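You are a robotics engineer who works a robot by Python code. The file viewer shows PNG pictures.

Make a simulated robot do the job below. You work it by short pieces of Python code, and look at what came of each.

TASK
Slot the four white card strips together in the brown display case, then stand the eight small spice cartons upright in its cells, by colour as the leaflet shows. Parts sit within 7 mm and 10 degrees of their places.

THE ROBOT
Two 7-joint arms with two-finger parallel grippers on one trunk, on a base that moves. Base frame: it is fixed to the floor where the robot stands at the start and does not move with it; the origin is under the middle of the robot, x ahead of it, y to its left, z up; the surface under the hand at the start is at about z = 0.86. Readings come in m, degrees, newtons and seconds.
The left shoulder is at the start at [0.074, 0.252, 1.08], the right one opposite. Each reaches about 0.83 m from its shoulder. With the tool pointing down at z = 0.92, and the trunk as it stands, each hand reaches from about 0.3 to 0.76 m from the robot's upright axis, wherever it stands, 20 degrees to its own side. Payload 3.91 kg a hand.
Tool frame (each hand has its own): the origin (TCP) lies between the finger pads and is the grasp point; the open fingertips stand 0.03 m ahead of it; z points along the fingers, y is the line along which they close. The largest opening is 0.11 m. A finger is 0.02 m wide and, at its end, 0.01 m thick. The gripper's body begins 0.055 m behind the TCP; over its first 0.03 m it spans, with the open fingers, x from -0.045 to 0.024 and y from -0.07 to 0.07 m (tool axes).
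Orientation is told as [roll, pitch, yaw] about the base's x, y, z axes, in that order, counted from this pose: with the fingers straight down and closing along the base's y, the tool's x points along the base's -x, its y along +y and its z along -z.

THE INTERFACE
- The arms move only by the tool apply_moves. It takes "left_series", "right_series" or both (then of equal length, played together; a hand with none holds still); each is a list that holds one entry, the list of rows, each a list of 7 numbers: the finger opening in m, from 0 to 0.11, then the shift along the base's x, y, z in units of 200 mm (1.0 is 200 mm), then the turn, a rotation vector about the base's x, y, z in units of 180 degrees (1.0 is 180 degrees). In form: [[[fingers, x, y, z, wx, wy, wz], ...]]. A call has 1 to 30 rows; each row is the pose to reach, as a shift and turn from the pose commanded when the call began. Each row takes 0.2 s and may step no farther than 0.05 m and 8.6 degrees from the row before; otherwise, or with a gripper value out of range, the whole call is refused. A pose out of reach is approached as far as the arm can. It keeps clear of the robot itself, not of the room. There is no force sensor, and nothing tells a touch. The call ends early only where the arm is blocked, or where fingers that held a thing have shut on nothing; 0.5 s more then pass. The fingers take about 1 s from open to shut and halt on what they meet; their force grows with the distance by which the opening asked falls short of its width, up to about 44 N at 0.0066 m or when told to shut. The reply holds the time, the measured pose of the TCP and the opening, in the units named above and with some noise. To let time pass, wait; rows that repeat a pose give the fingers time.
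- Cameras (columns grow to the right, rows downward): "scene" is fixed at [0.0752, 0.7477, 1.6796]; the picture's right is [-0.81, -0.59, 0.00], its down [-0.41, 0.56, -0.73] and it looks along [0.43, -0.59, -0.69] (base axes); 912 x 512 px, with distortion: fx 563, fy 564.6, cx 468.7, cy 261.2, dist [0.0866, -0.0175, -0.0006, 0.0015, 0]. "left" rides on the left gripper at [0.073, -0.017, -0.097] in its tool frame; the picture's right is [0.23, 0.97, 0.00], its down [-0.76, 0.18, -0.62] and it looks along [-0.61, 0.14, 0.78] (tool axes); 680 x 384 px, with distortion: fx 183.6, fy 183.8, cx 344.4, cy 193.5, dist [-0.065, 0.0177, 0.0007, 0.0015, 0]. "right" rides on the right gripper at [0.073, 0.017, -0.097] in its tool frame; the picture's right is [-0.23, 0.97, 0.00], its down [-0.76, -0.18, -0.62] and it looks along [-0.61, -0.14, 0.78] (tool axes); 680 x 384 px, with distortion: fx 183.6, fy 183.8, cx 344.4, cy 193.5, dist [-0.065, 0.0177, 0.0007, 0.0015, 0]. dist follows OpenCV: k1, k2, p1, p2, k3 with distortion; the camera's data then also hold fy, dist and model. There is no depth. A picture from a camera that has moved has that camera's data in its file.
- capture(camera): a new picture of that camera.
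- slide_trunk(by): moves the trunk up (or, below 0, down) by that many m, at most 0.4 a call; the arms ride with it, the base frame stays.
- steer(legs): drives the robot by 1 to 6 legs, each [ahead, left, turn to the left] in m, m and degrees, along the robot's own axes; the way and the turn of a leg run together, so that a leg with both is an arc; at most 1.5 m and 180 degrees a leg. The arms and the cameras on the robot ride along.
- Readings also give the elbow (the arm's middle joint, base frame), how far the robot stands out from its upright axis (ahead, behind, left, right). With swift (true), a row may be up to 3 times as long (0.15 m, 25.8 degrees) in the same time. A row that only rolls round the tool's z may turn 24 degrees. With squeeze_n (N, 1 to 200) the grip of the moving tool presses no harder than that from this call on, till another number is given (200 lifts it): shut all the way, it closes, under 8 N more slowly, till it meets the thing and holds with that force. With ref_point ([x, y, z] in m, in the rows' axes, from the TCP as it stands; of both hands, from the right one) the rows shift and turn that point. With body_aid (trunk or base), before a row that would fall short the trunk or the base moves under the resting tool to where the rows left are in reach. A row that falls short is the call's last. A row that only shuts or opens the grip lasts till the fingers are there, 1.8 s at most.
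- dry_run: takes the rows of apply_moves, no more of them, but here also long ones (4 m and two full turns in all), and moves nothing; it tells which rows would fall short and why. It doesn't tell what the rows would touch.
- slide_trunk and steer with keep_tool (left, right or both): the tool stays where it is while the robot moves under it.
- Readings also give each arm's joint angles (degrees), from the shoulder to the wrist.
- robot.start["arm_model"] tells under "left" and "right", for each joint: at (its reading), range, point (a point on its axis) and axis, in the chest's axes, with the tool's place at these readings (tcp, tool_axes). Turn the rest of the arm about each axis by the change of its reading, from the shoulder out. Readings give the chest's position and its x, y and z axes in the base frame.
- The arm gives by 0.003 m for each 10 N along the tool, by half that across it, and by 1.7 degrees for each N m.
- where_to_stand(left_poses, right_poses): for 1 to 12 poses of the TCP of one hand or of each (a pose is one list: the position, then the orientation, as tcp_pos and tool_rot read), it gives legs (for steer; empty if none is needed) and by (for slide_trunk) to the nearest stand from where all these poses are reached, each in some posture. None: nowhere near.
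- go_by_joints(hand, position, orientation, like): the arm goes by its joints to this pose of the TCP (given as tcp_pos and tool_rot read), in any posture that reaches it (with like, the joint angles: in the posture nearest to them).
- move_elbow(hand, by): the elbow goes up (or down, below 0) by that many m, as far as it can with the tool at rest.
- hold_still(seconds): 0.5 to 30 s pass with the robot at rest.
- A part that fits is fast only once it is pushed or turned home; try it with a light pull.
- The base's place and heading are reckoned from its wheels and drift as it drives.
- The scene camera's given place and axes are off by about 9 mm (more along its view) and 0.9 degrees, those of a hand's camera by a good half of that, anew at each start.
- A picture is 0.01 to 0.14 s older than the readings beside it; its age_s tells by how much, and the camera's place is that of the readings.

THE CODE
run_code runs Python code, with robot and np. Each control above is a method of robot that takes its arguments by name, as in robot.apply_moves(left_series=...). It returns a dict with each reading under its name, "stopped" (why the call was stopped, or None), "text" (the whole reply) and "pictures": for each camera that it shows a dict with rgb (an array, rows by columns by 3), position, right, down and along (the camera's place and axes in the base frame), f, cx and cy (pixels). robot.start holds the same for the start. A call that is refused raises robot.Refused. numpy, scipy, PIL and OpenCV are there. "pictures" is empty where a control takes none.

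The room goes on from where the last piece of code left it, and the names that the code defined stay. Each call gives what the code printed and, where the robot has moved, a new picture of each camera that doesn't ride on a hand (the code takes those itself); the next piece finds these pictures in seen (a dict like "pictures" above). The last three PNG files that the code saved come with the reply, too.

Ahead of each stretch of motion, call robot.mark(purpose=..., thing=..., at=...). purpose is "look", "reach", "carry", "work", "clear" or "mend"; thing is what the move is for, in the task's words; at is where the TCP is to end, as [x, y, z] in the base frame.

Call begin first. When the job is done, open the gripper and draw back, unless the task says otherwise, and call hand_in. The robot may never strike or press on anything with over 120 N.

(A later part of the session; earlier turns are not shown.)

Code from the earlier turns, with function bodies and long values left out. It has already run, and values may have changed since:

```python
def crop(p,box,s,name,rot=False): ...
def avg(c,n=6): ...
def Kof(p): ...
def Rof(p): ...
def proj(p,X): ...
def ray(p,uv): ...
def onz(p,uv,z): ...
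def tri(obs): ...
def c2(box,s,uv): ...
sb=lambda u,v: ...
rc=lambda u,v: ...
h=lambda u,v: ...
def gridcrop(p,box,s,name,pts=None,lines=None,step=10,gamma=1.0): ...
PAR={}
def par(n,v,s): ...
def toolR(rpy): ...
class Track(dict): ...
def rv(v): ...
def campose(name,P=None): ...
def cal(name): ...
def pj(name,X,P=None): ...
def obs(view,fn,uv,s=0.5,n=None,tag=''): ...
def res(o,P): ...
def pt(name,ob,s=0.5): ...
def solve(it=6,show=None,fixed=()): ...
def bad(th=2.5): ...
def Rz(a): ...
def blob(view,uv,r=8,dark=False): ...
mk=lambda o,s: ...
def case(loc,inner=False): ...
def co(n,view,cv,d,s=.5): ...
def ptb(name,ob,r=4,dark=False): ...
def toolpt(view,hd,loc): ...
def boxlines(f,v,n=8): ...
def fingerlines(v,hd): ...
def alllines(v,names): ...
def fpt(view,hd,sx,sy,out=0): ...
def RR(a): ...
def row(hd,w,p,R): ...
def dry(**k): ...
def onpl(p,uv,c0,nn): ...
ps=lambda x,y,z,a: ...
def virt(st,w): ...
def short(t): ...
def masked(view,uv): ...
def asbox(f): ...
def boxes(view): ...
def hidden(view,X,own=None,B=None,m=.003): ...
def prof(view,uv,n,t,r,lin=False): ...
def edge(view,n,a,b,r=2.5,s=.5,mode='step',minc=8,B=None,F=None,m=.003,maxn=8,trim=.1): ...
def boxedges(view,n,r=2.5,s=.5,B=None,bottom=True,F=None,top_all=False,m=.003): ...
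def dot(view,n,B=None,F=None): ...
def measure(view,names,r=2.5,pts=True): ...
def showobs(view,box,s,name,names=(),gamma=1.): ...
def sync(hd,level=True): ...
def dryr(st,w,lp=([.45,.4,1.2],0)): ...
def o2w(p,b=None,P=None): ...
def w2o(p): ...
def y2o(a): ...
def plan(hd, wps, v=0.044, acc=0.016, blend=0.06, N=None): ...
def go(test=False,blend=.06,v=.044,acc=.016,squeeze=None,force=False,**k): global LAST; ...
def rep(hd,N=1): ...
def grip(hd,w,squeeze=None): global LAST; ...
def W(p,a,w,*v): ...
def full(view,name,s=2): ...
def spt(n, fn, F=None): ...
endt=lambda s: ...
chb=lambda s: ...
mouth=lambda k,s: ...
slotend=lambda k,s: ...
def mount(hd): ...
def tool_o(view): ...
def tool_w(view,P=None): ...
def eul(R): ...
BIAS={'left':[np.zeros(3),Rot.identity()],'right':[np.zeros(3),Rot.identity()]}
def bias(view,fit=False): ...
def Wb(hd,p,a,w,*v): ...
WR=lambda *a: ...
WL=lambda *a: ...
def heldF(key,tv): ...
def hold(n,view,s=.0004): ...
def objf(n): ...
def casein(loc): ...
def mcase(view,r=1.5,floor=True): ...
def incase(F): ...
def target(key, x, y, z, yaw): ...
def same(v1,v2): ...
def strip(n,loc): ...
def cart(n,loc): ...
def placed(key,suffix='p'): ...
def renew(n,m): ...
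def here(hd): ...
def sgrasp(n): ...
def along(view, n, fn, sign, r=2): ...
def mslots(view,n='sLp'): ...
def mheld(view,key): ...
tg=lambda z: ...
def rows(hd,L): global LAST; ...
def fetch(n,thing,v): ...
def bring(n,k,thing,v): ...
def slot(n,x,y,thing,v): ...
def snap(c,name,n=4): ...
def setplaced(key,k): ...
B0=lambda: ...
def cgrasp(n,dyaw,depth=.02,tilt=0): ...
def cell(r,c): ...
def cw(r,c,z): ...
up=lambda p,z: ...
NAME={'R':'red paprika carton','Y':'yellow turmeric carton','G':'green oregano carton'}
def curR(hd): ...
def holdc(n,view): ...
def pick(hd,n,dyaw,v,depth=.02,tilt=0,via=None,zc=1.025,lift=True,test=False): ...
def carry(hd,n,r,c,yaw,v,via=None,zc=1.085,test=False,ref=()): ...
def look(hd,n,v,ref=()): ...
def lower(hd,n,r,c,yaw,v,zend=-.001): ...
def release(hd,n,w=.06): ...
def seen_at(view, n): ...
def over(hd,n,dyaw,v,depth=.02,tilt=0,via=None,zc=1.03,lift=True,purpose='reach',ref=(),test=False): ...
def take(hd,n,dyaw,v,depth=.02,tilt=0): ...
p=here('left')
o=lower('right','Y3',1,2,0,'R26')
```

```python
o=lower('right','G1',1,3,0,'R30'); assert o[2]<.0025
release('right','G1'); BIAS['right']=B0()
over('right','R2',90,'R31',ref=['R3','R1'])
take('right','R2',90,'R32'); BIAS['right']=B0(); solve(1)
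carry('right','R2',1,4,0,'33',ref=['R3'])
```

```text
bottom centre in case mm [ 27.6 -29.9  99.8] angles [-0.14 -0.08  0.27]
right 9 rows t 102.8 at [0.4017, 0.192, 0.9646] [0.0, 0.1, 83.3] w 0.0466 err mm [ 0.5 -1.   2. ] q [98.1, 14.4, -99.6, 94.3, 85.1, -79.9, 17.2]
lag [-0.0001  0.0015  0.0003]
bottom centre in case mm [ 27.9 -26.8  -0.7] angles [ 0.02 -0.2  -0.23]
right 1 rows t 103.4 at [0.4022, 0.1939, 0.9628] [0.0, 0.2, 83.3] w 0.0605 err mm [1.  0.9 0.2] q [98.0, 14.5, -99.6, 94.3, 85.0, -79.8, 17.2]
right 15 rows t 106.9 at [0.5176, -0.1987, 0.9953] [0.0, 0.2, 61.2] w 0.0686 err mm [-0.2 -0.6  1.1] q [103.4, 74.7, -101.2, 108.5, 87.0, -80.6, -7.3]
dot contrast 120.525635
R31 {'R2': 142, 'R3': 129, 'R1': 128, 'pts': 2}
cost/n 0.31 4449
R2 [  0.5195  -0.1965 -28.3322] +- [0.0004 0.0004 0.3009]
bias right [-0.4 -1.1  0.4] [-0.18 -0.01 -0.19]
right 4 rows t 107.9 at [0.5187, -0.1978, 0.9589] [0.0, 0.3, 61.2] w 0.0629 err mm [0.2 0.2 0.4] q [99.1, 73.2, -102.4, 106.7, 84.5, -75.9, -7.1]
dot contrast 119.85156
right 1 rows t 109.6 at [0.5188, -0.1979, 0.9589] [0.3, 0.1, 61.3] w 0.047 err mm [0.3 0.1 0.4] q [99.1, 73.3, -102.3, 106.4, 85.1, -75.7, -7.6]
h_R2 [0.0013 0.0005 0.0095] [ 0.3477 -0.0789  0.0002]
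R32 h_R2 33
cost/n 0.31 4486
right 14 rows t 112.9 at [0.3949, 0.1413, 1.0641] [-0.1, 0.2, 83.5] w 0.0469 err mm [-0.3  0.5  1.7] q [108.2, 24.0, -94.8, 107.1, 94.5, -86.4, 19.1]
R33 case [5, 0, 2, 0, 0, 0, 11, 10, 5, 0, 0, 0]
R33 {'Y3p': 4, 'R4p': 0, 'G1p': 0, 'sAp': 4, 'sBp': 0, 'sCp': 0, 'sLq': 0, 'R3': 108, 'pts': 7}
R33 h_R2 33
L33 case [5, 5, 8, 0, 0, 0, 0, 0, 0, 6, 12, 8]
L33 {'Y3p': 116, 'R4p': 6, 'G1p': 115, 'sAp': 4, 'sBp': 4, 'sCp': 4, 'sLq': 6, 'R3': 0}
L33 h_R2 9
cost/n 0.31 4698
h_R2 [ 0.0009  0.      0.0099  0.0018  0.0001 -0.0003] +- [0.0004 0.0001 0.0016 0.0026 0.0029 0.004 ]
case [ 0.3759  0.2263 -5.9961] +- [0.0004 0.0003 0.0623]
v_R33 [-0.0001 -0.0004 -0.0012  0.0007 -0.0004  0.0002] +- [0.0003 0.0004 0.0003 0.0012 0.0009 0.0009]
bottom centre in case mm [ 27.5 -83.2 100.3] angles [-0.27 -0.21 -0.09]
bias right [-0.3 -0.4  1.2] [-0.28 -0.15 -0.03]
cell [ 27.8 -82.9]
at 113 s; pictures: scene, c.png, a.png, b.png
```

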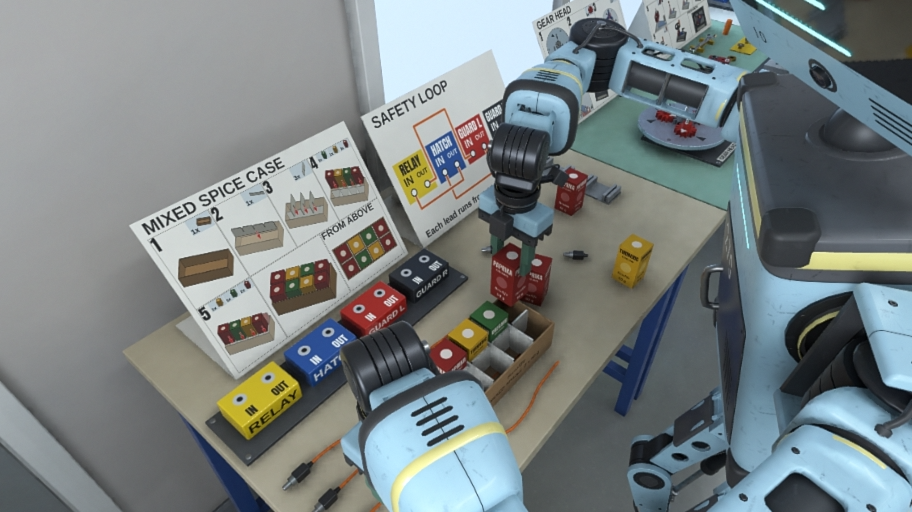

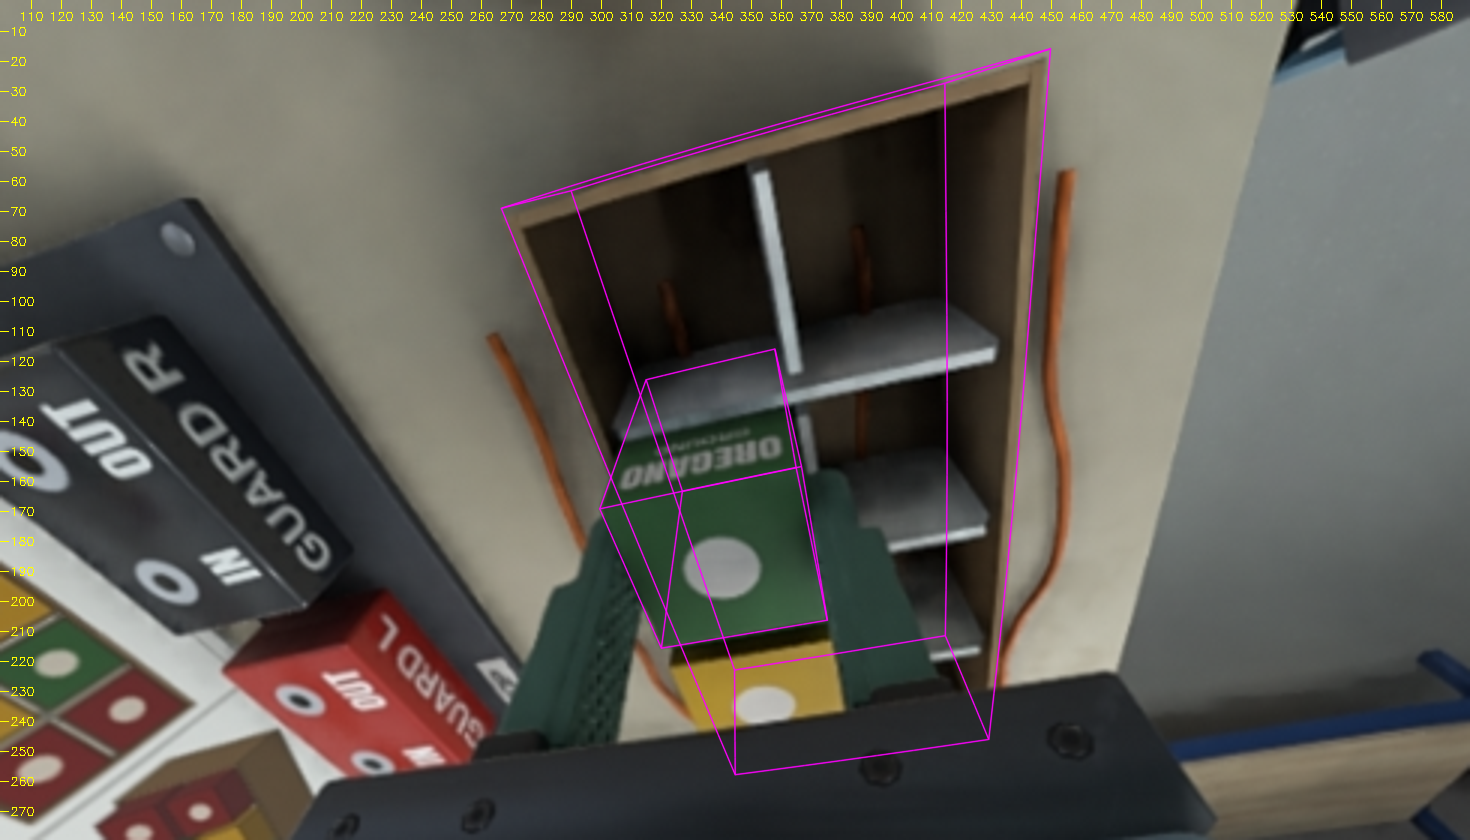

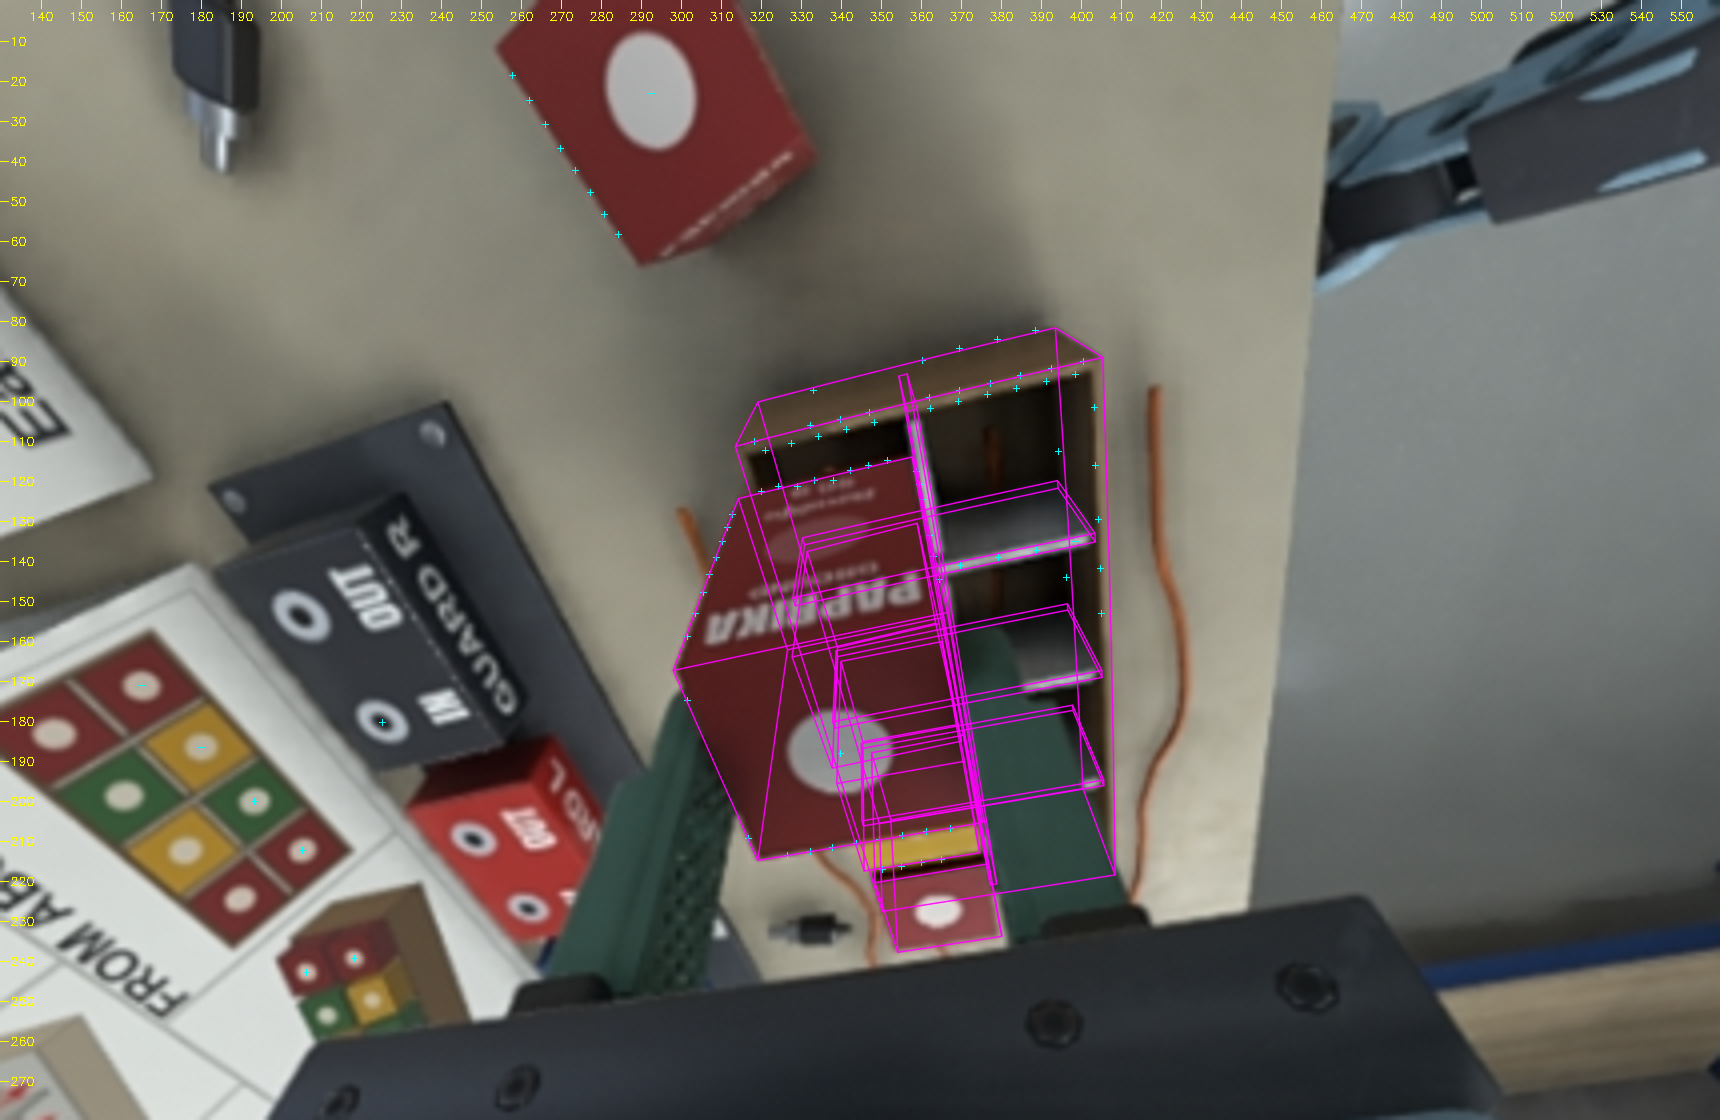

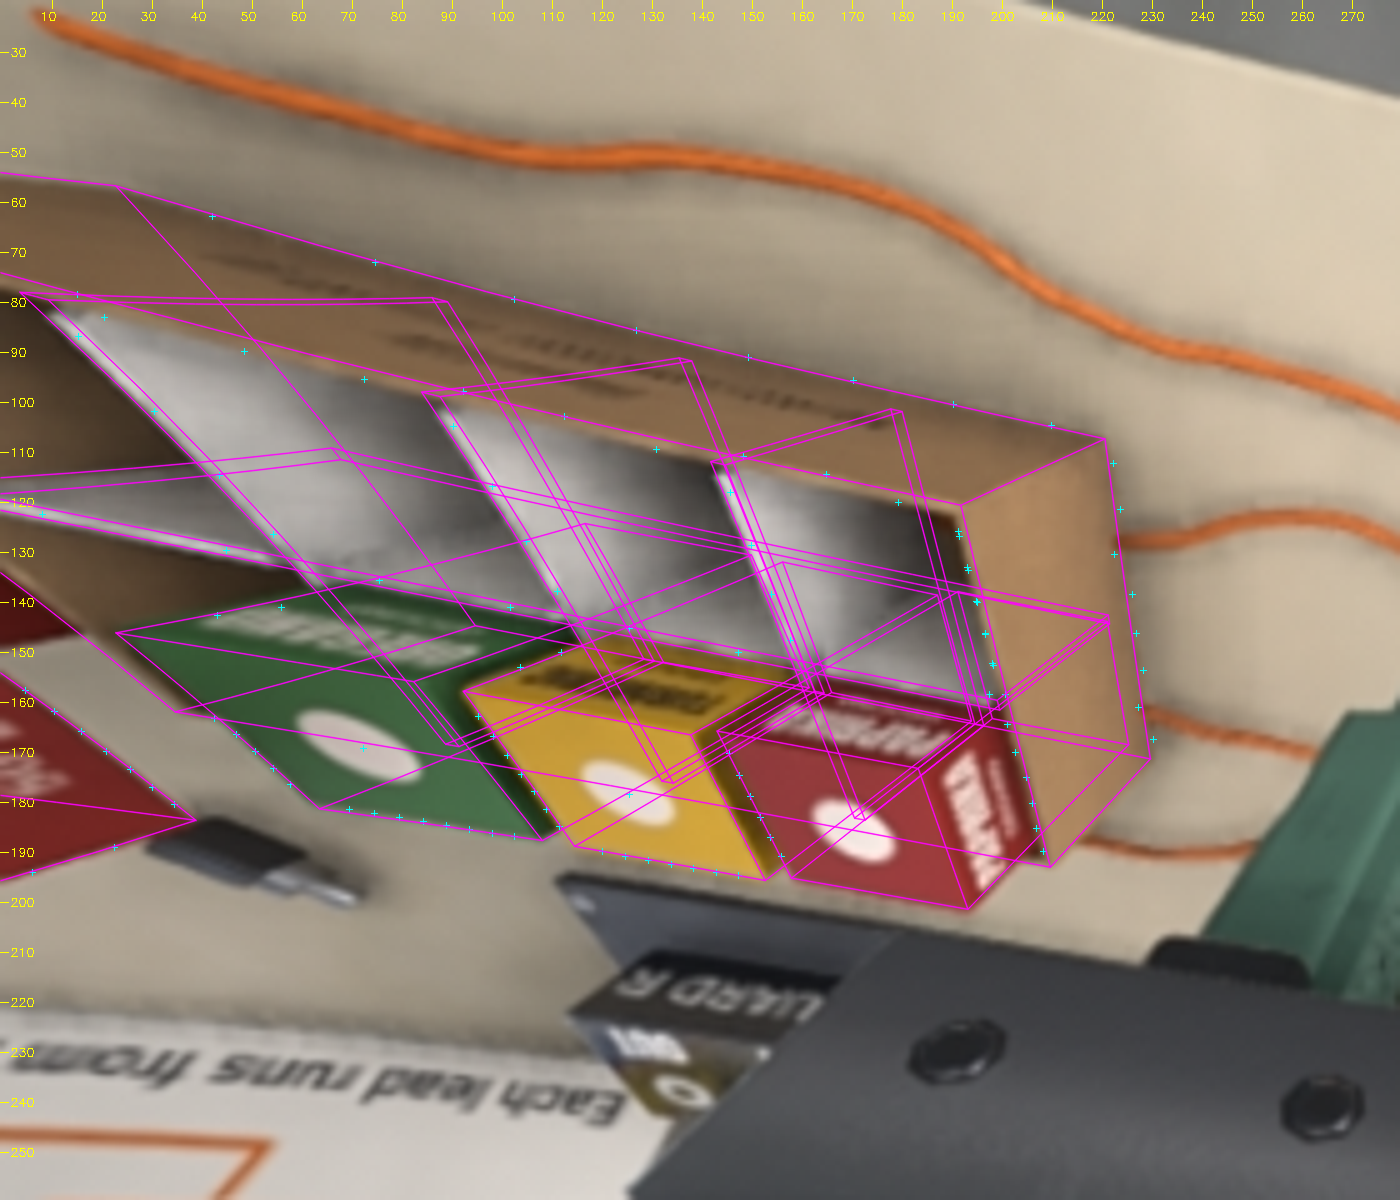

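```python
o=lower('right','R2',1,4,0,'R34'); assert o[2]<.0025
release('right','R2'); BIAS['right']=B0()
over('right','R3',0,'R35',ref=['R2p','G1p'])
take('right','R3',0,'R36'); BIAS['right']=B0(); solve(1)
carry('right','R3',-1,1,-90,'37')
```

```text
bottom centre in case mm [ 27.5 -83.2 100.3] angles [-0.27 -0.21 -0.09]
right 9 rows t 115.1 at [0.3957, 0.1417, 0.9632] [0.1, 0.0, 83.5] w 0.0469 err mm [-0.2  1.2  2.1] q [99.0, 23.0, -101.4, 104.8, 83.9, -78.5, 19.0]
lag [-0.0011  0.0012  0.0011]
bottom centre in case mm [ 26.3 -81.8   0.1] angles [-0.    0.13 -0.21]
right 1 rows t 115.7 at [0.397, 0.141, 0.9618] [0.1, 0.0, 83.5] w 0.0597 err mm [1.1 0.5 0.7] q [98.9, 23.0, -101.4, 104.8, 83.9, -78.5, 19.0]
right 15 rows t 119.1 at [0.4018, 0.0287, 0.995] [0.1, 0.1, 12.1] w 0.0687 err mm [ 1.6 -0.1  0.8] q [102.9, 43.3, -101.5, 121.5, 84.8, -80.4, 86.3]
dot contrast 114.42578
R35 {'R3': 141, 'R2p': 118, 'G1p': 118, 'pts': 1}
cost/n 0.3 4783
R3 [ 0.4006  0.0298 12.3617] +- [0.0004 0.0003 0.2122]
bias right [ 1.3 -0.9  1. ] [0.01 0.12 0.  ]
right 4 rows t 120.2 at [0.4001, 0.0273, 0.9578] [0.0, 0.2, 12.2] w 0.0619 err mm [ 0.9 -1.7 -0.2] q [98.8, 42.5, -103.5, 120.2, 80.0, -77.8, 86.8]
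dot contrast 92.265625
right 1 rows t 121.4 at [0.4002, 0.0272, 0.9581] [0.0, 0.2, 12.1] w 0.0466 err mm [ 1.  -1.8  0.1] q [98.8, 42.6, -103.5, 120.2, 79.9, -77.8, 86.8]
h_R3 [-0.0008  0.0004  0.0088] [-0.1714 -0.1005 -0.0002]
R36 h_R3 33
cost/n 0.3 4820
right 13 rows t 124.5 at [0.3576, 0.3109, 1.0632] [0.0, 0.2, -6.3] w 0.0468 err mm [0.6 0.6 1.3] q [108.2, -6.3, -95.6, 74.8, 97.6, -85.5, 106.7]
R37 case [12, 2, 8, 0, 0, 0, 6, 5, 0, 0, 0]
R37 {'Y3p': 2, 'R2p': 111, 'R4p': 0, 'G1p': 5, 'sAp': 4, 'sBp': 0, 'sCp': 4, 'sLq': 4, 'pts': 0}
R37 h_R3 34
L37 case [6, 4, 8, 0, 0, 0, 0, 0, 0, 6, 12, 7]
L37 {'Y3p': 0, 'R2p': 0, 'R4p': 0, 'G1p': 0, 'sAp': 4, 'sBp': 2, 'sCp': 2, 'sLq': 2}
L37 h_R3 29
cost/n 0.31 5003
h_R3 [-0.0014  0.      0.009  -0.0019 -0.0027 -0.0001] +- [0.0004 0.0001 0.0016 0.0027 0.0028 0.0041]
case [ 0.3759  0.2263 -6.0076] +- [0.0004 0.0003 0.0616]
v_R37 [-0.0005  0.     -0.0006  0.0004 -0.0001 -0.0002] +- [0.0004 0.0004 0.0005 0.0013 0.0012 0.0012]
bottom centre in case mm [-27.7  83.8 100.1] angles [ -0.05   0.05 -89.95]
bias right [0.3 0.8 0.6] [-0.    0.15  0.08]
cell [-27.2  82.1]
at 124 s; pictures: scene, c.png, a.png, b.png
```

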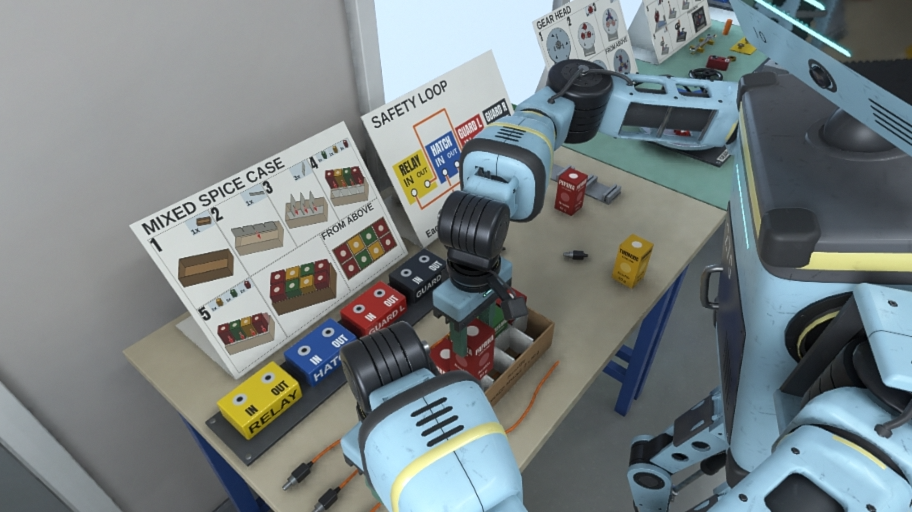

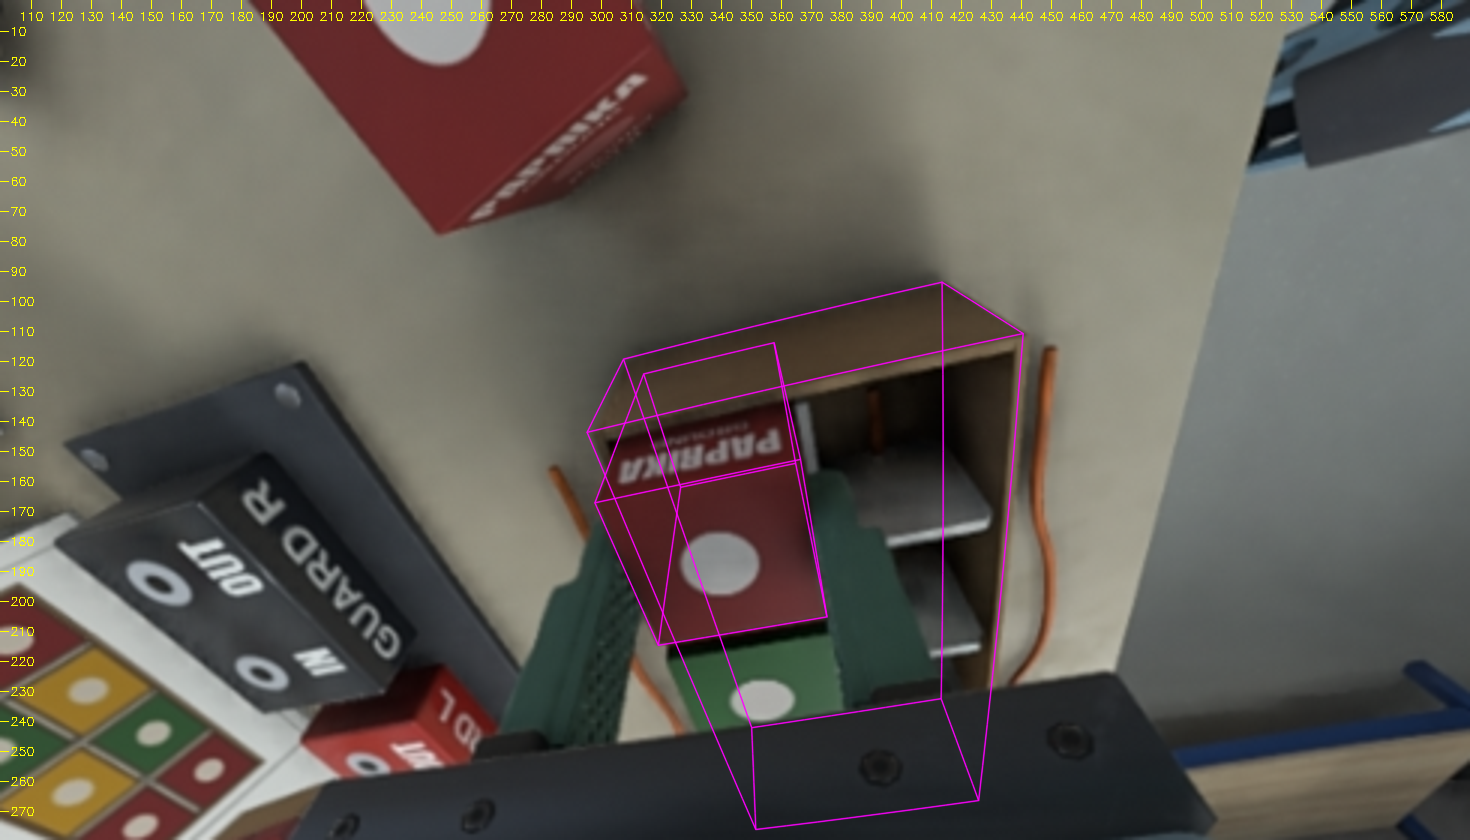

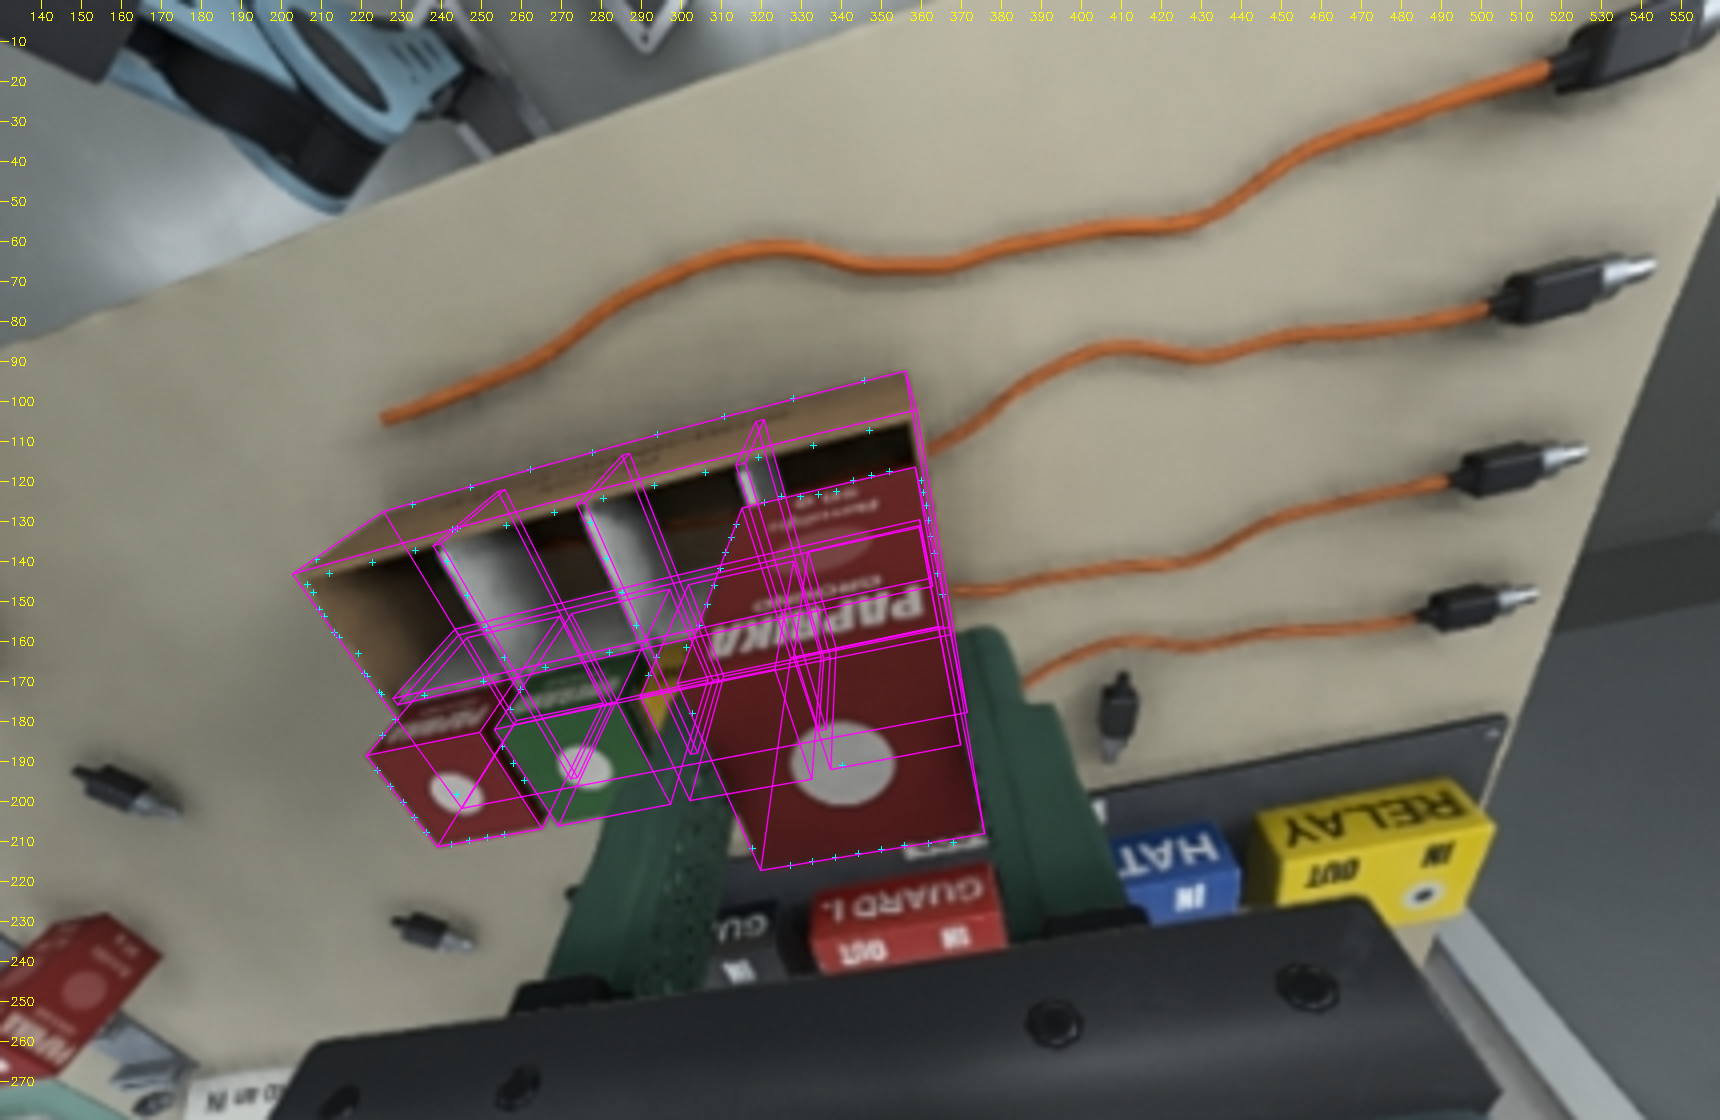

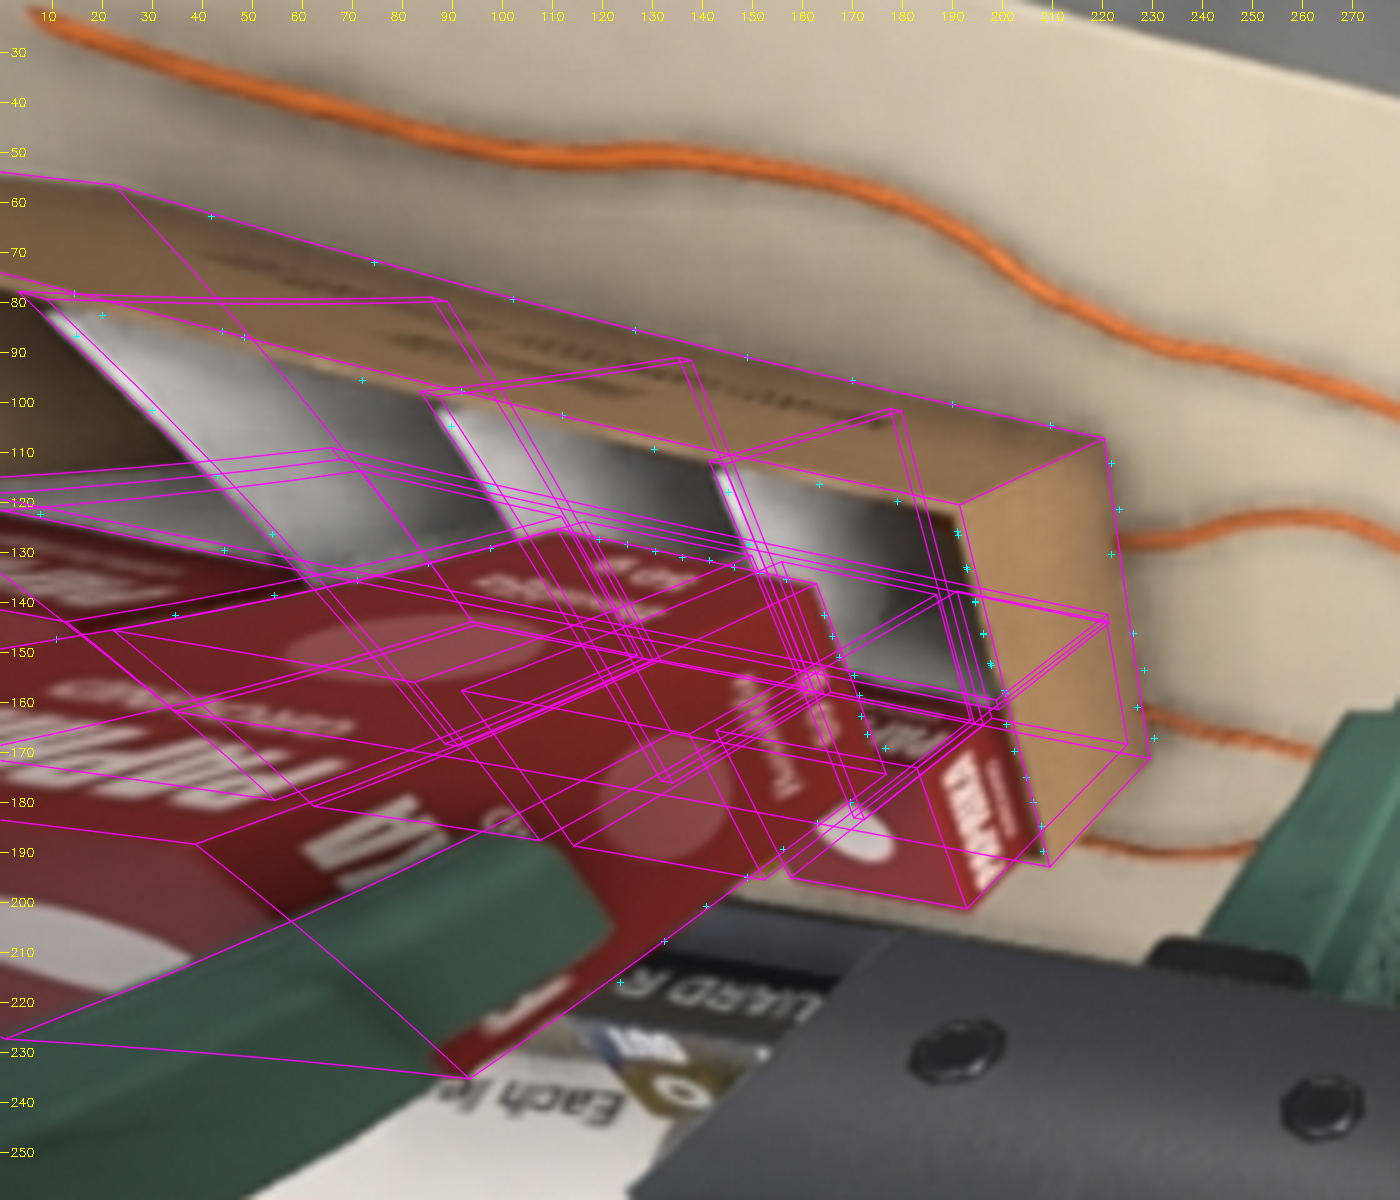

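```python
c,R=tool_w('R37'); Lq=mk((0,20),5)
for off,uv in [(0,Lq(505,835)),(.0095,Lq(547,845)),(.0095,Lq(613,928))]:
    X=onpl(cal('L37'),[uv],c+R[:,1]*(.0237+off),R[:,1])[0]; print('tip',R.T@(X-c))
print(PAR['fing'],PAR['tz'])
o=lower('right','R3',-1,1,-90,'R38'); assert o[2]<.0025
release('right','R3'); BIAS['right']=B0()
over('right','Y2',0,'R39',depth=.018,tilt=28,via=[.36,.08,1.03],ref=['R1'])
```

```text
tip [0.007  0.0237 0.0313]
tip [0.0095 0.0332 0.0284]
tip [-0.0086  0.0332  0.029 ]
[0.01   0.0295 0.0009] [0.86]
bottom centre in case mm [-27.7  83.8 100.1] angles [ -0.05   0.05 -89.95]
right 9 rows t 126.6 at [0.3577, 0.3077, 0.9625] [-0.1, 0.2, -6.3] w 0.0468 err mm [ 0.5 -0.9  1.7] q [99.2, -7.2, -102.3, 73.0, 90.9, -77.7, 106.5]
lag [ 0.0004 -0.0003 -0.    ]
bottom centre in case mm [-27.   82.1  -1. ] angles [ -0.11   0.1  -90.03]
right 1 rows t 127.2 at [0.3574, 0.3074, 0.9614] [-0.1, 0.2, -6.3] w 0.0605 err mm [ 0.2 -1.2  0.6] q [99.1, -7.3, -102.4, 72.9, 90.8, -77.7, 106.6]
right 16 rows t 130.8 at [0.2747, -0.1277, 0.9919] [0.1, 28.1, -7.7] w 0.0686 err mm [-0.2  1.5  0.1] q [94.1, 77.8, -100.1, 139.9, 103.5, -80.5, 86.2]
dot contrast 110.17676
R39 {'Y2': 132, 'R1': 0, 'pts': 0}
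cost/n 0.31 5037
Y2 [ 0.2665 -0.1277 -7.72  ] +- [0.0004 0.0003 0.3558]
bias right [-0.8 -0.2 -0. ] [-0.02  0.23  0.11]
at 131 s; pictures: scene, c.png, a.png
```

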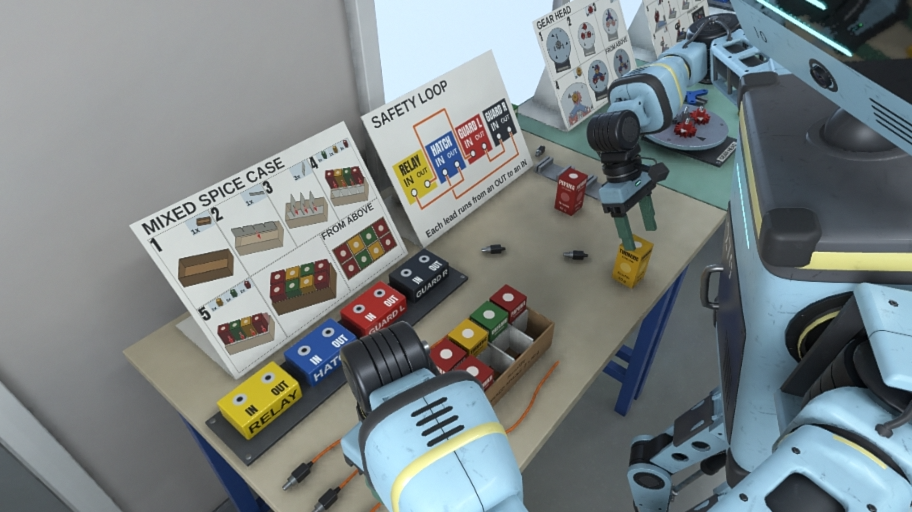

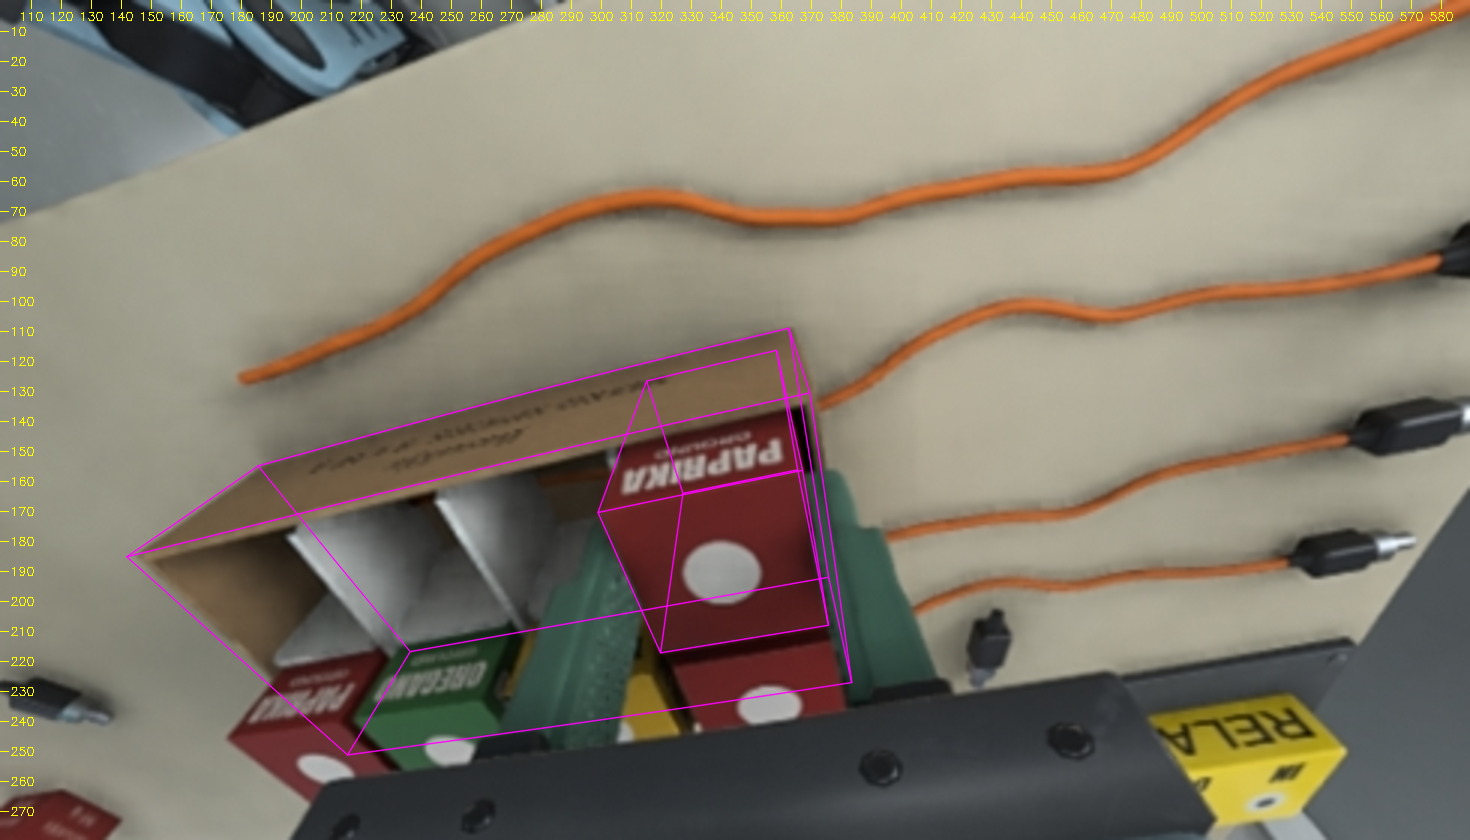

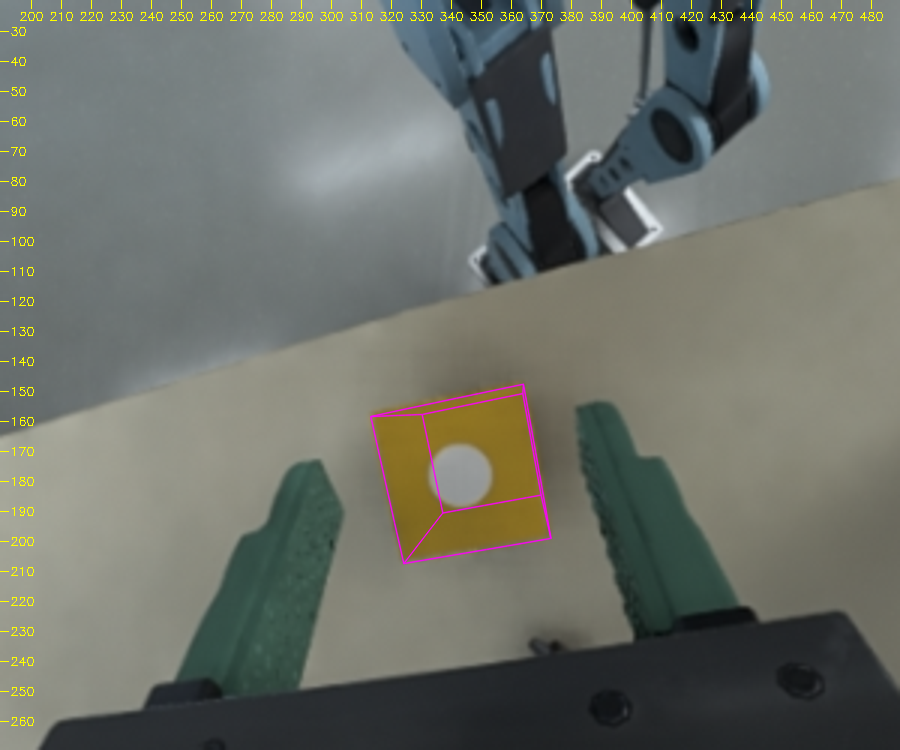

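```python
take('right','Y2',0,'R40',depth=.018,tilt=28); BIAS['right']=B0(); solve(1,['h_Y2','tz','fing'])
carry('right','Y2',-1,3,-90,'41',via=[.33,.05,1.08],zc=1.03,ref=['R1'])
```

```text
right 4 rows t 132.0 at [0.2761, -0.1289, 0.9597] [0.0, 28.0, -8.3] w 0.0629 err mm [0.1 1.  0.5] q [89.7, 76.5, -102.3, 137.3, 98.5, -76.9, 84.8]
dot contrast 102.57129
right 1 rows t 133.5 at [0.2761, -0.1289, 0.9596] [0.0, 28.0, -8.3] w 0.0468 err mm [0.1 1.  0.4] q [89.7, 76.5, -102.3, 137.3, 98.5, -76.9, 84.8]
h_Y2 [ 0.005  -0.0004  0.0126] [  0.0641 -28.0197   0.016 ]
R40 h_Y2 20
cost/n 0.31 5061
h_Y2 [ 0.0049  0.      0.0131 -0.0003 -0.4893  0.0001] +- [0.0004 0.0002 0.0012 0.004  0.005  0.0046]
tz [0.8606] +- [0.001]
fing [0.01   0.029  0.0009] +- [0.0004 0.0011 0.0004]
right 13 rows t 136.6 at [0.3572, 0.1976, 1.0631] [-0.2, 28.1, -6.4] w 0.0466 err mm [ 0.3 -1.6  0.6] q [103.1, 16.2, -92.9, 89.1, 118.8, -83.6, 96.8]
R41 case [3, 3, 0, 0, 0, 0, 0, 0, 0, 0, 0]
R41 {'Y3p': 0, 'R2p': 0, 'R3p': 121, 'R4p': 113, 'G1p': 3, 'sAp': 0, 'sBp': 4, 'sCp': 0, 'sLq': 0, 'R1': 122, 'pts': 0}
R41 h_Y2 24
L41 case [4, 5, 8, 0, 0, 0, 0, 0, 0, 0, 12, 8]
L41 {'Y3p': 116, 'R2p': 6, 'R3p': 120, 'R4p': 6, 'G1p': 112, 'sAp': 3, 'sBp': 0, 'sCp': 4, 'sLq': 3, 'R1': 0}
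L41 h_Y2 11
cost/n 0.32 5286
h_Y2 [ 0.005   0.0001  0.0137  0.0005 -0.4876 -0.0005] +- [0.0003 0.0001 0.001  0.0037 0.0038 0.0042]
case [ 0.3759  0.2263 -6.0107] +- [0.0004 0.0003 0.0608]
v_R41 [ 0.0002 -0.0003 -0.0011  0.0001 -0.0008 -0.0008] +- [0.0004 0.0005 0.0003 0.0012 0.0009 0.0007]
bottom centre in case mm [-28.  -27.8  99.7] angles [ -0.22  -0.18 -90.01]
bias right [ 0.2 -0.1  0.4] [-0.13  0.13 -0.06]
cell [-27.2 -28.3]
at 137 s; pictures: scene, a.png, b.png
```

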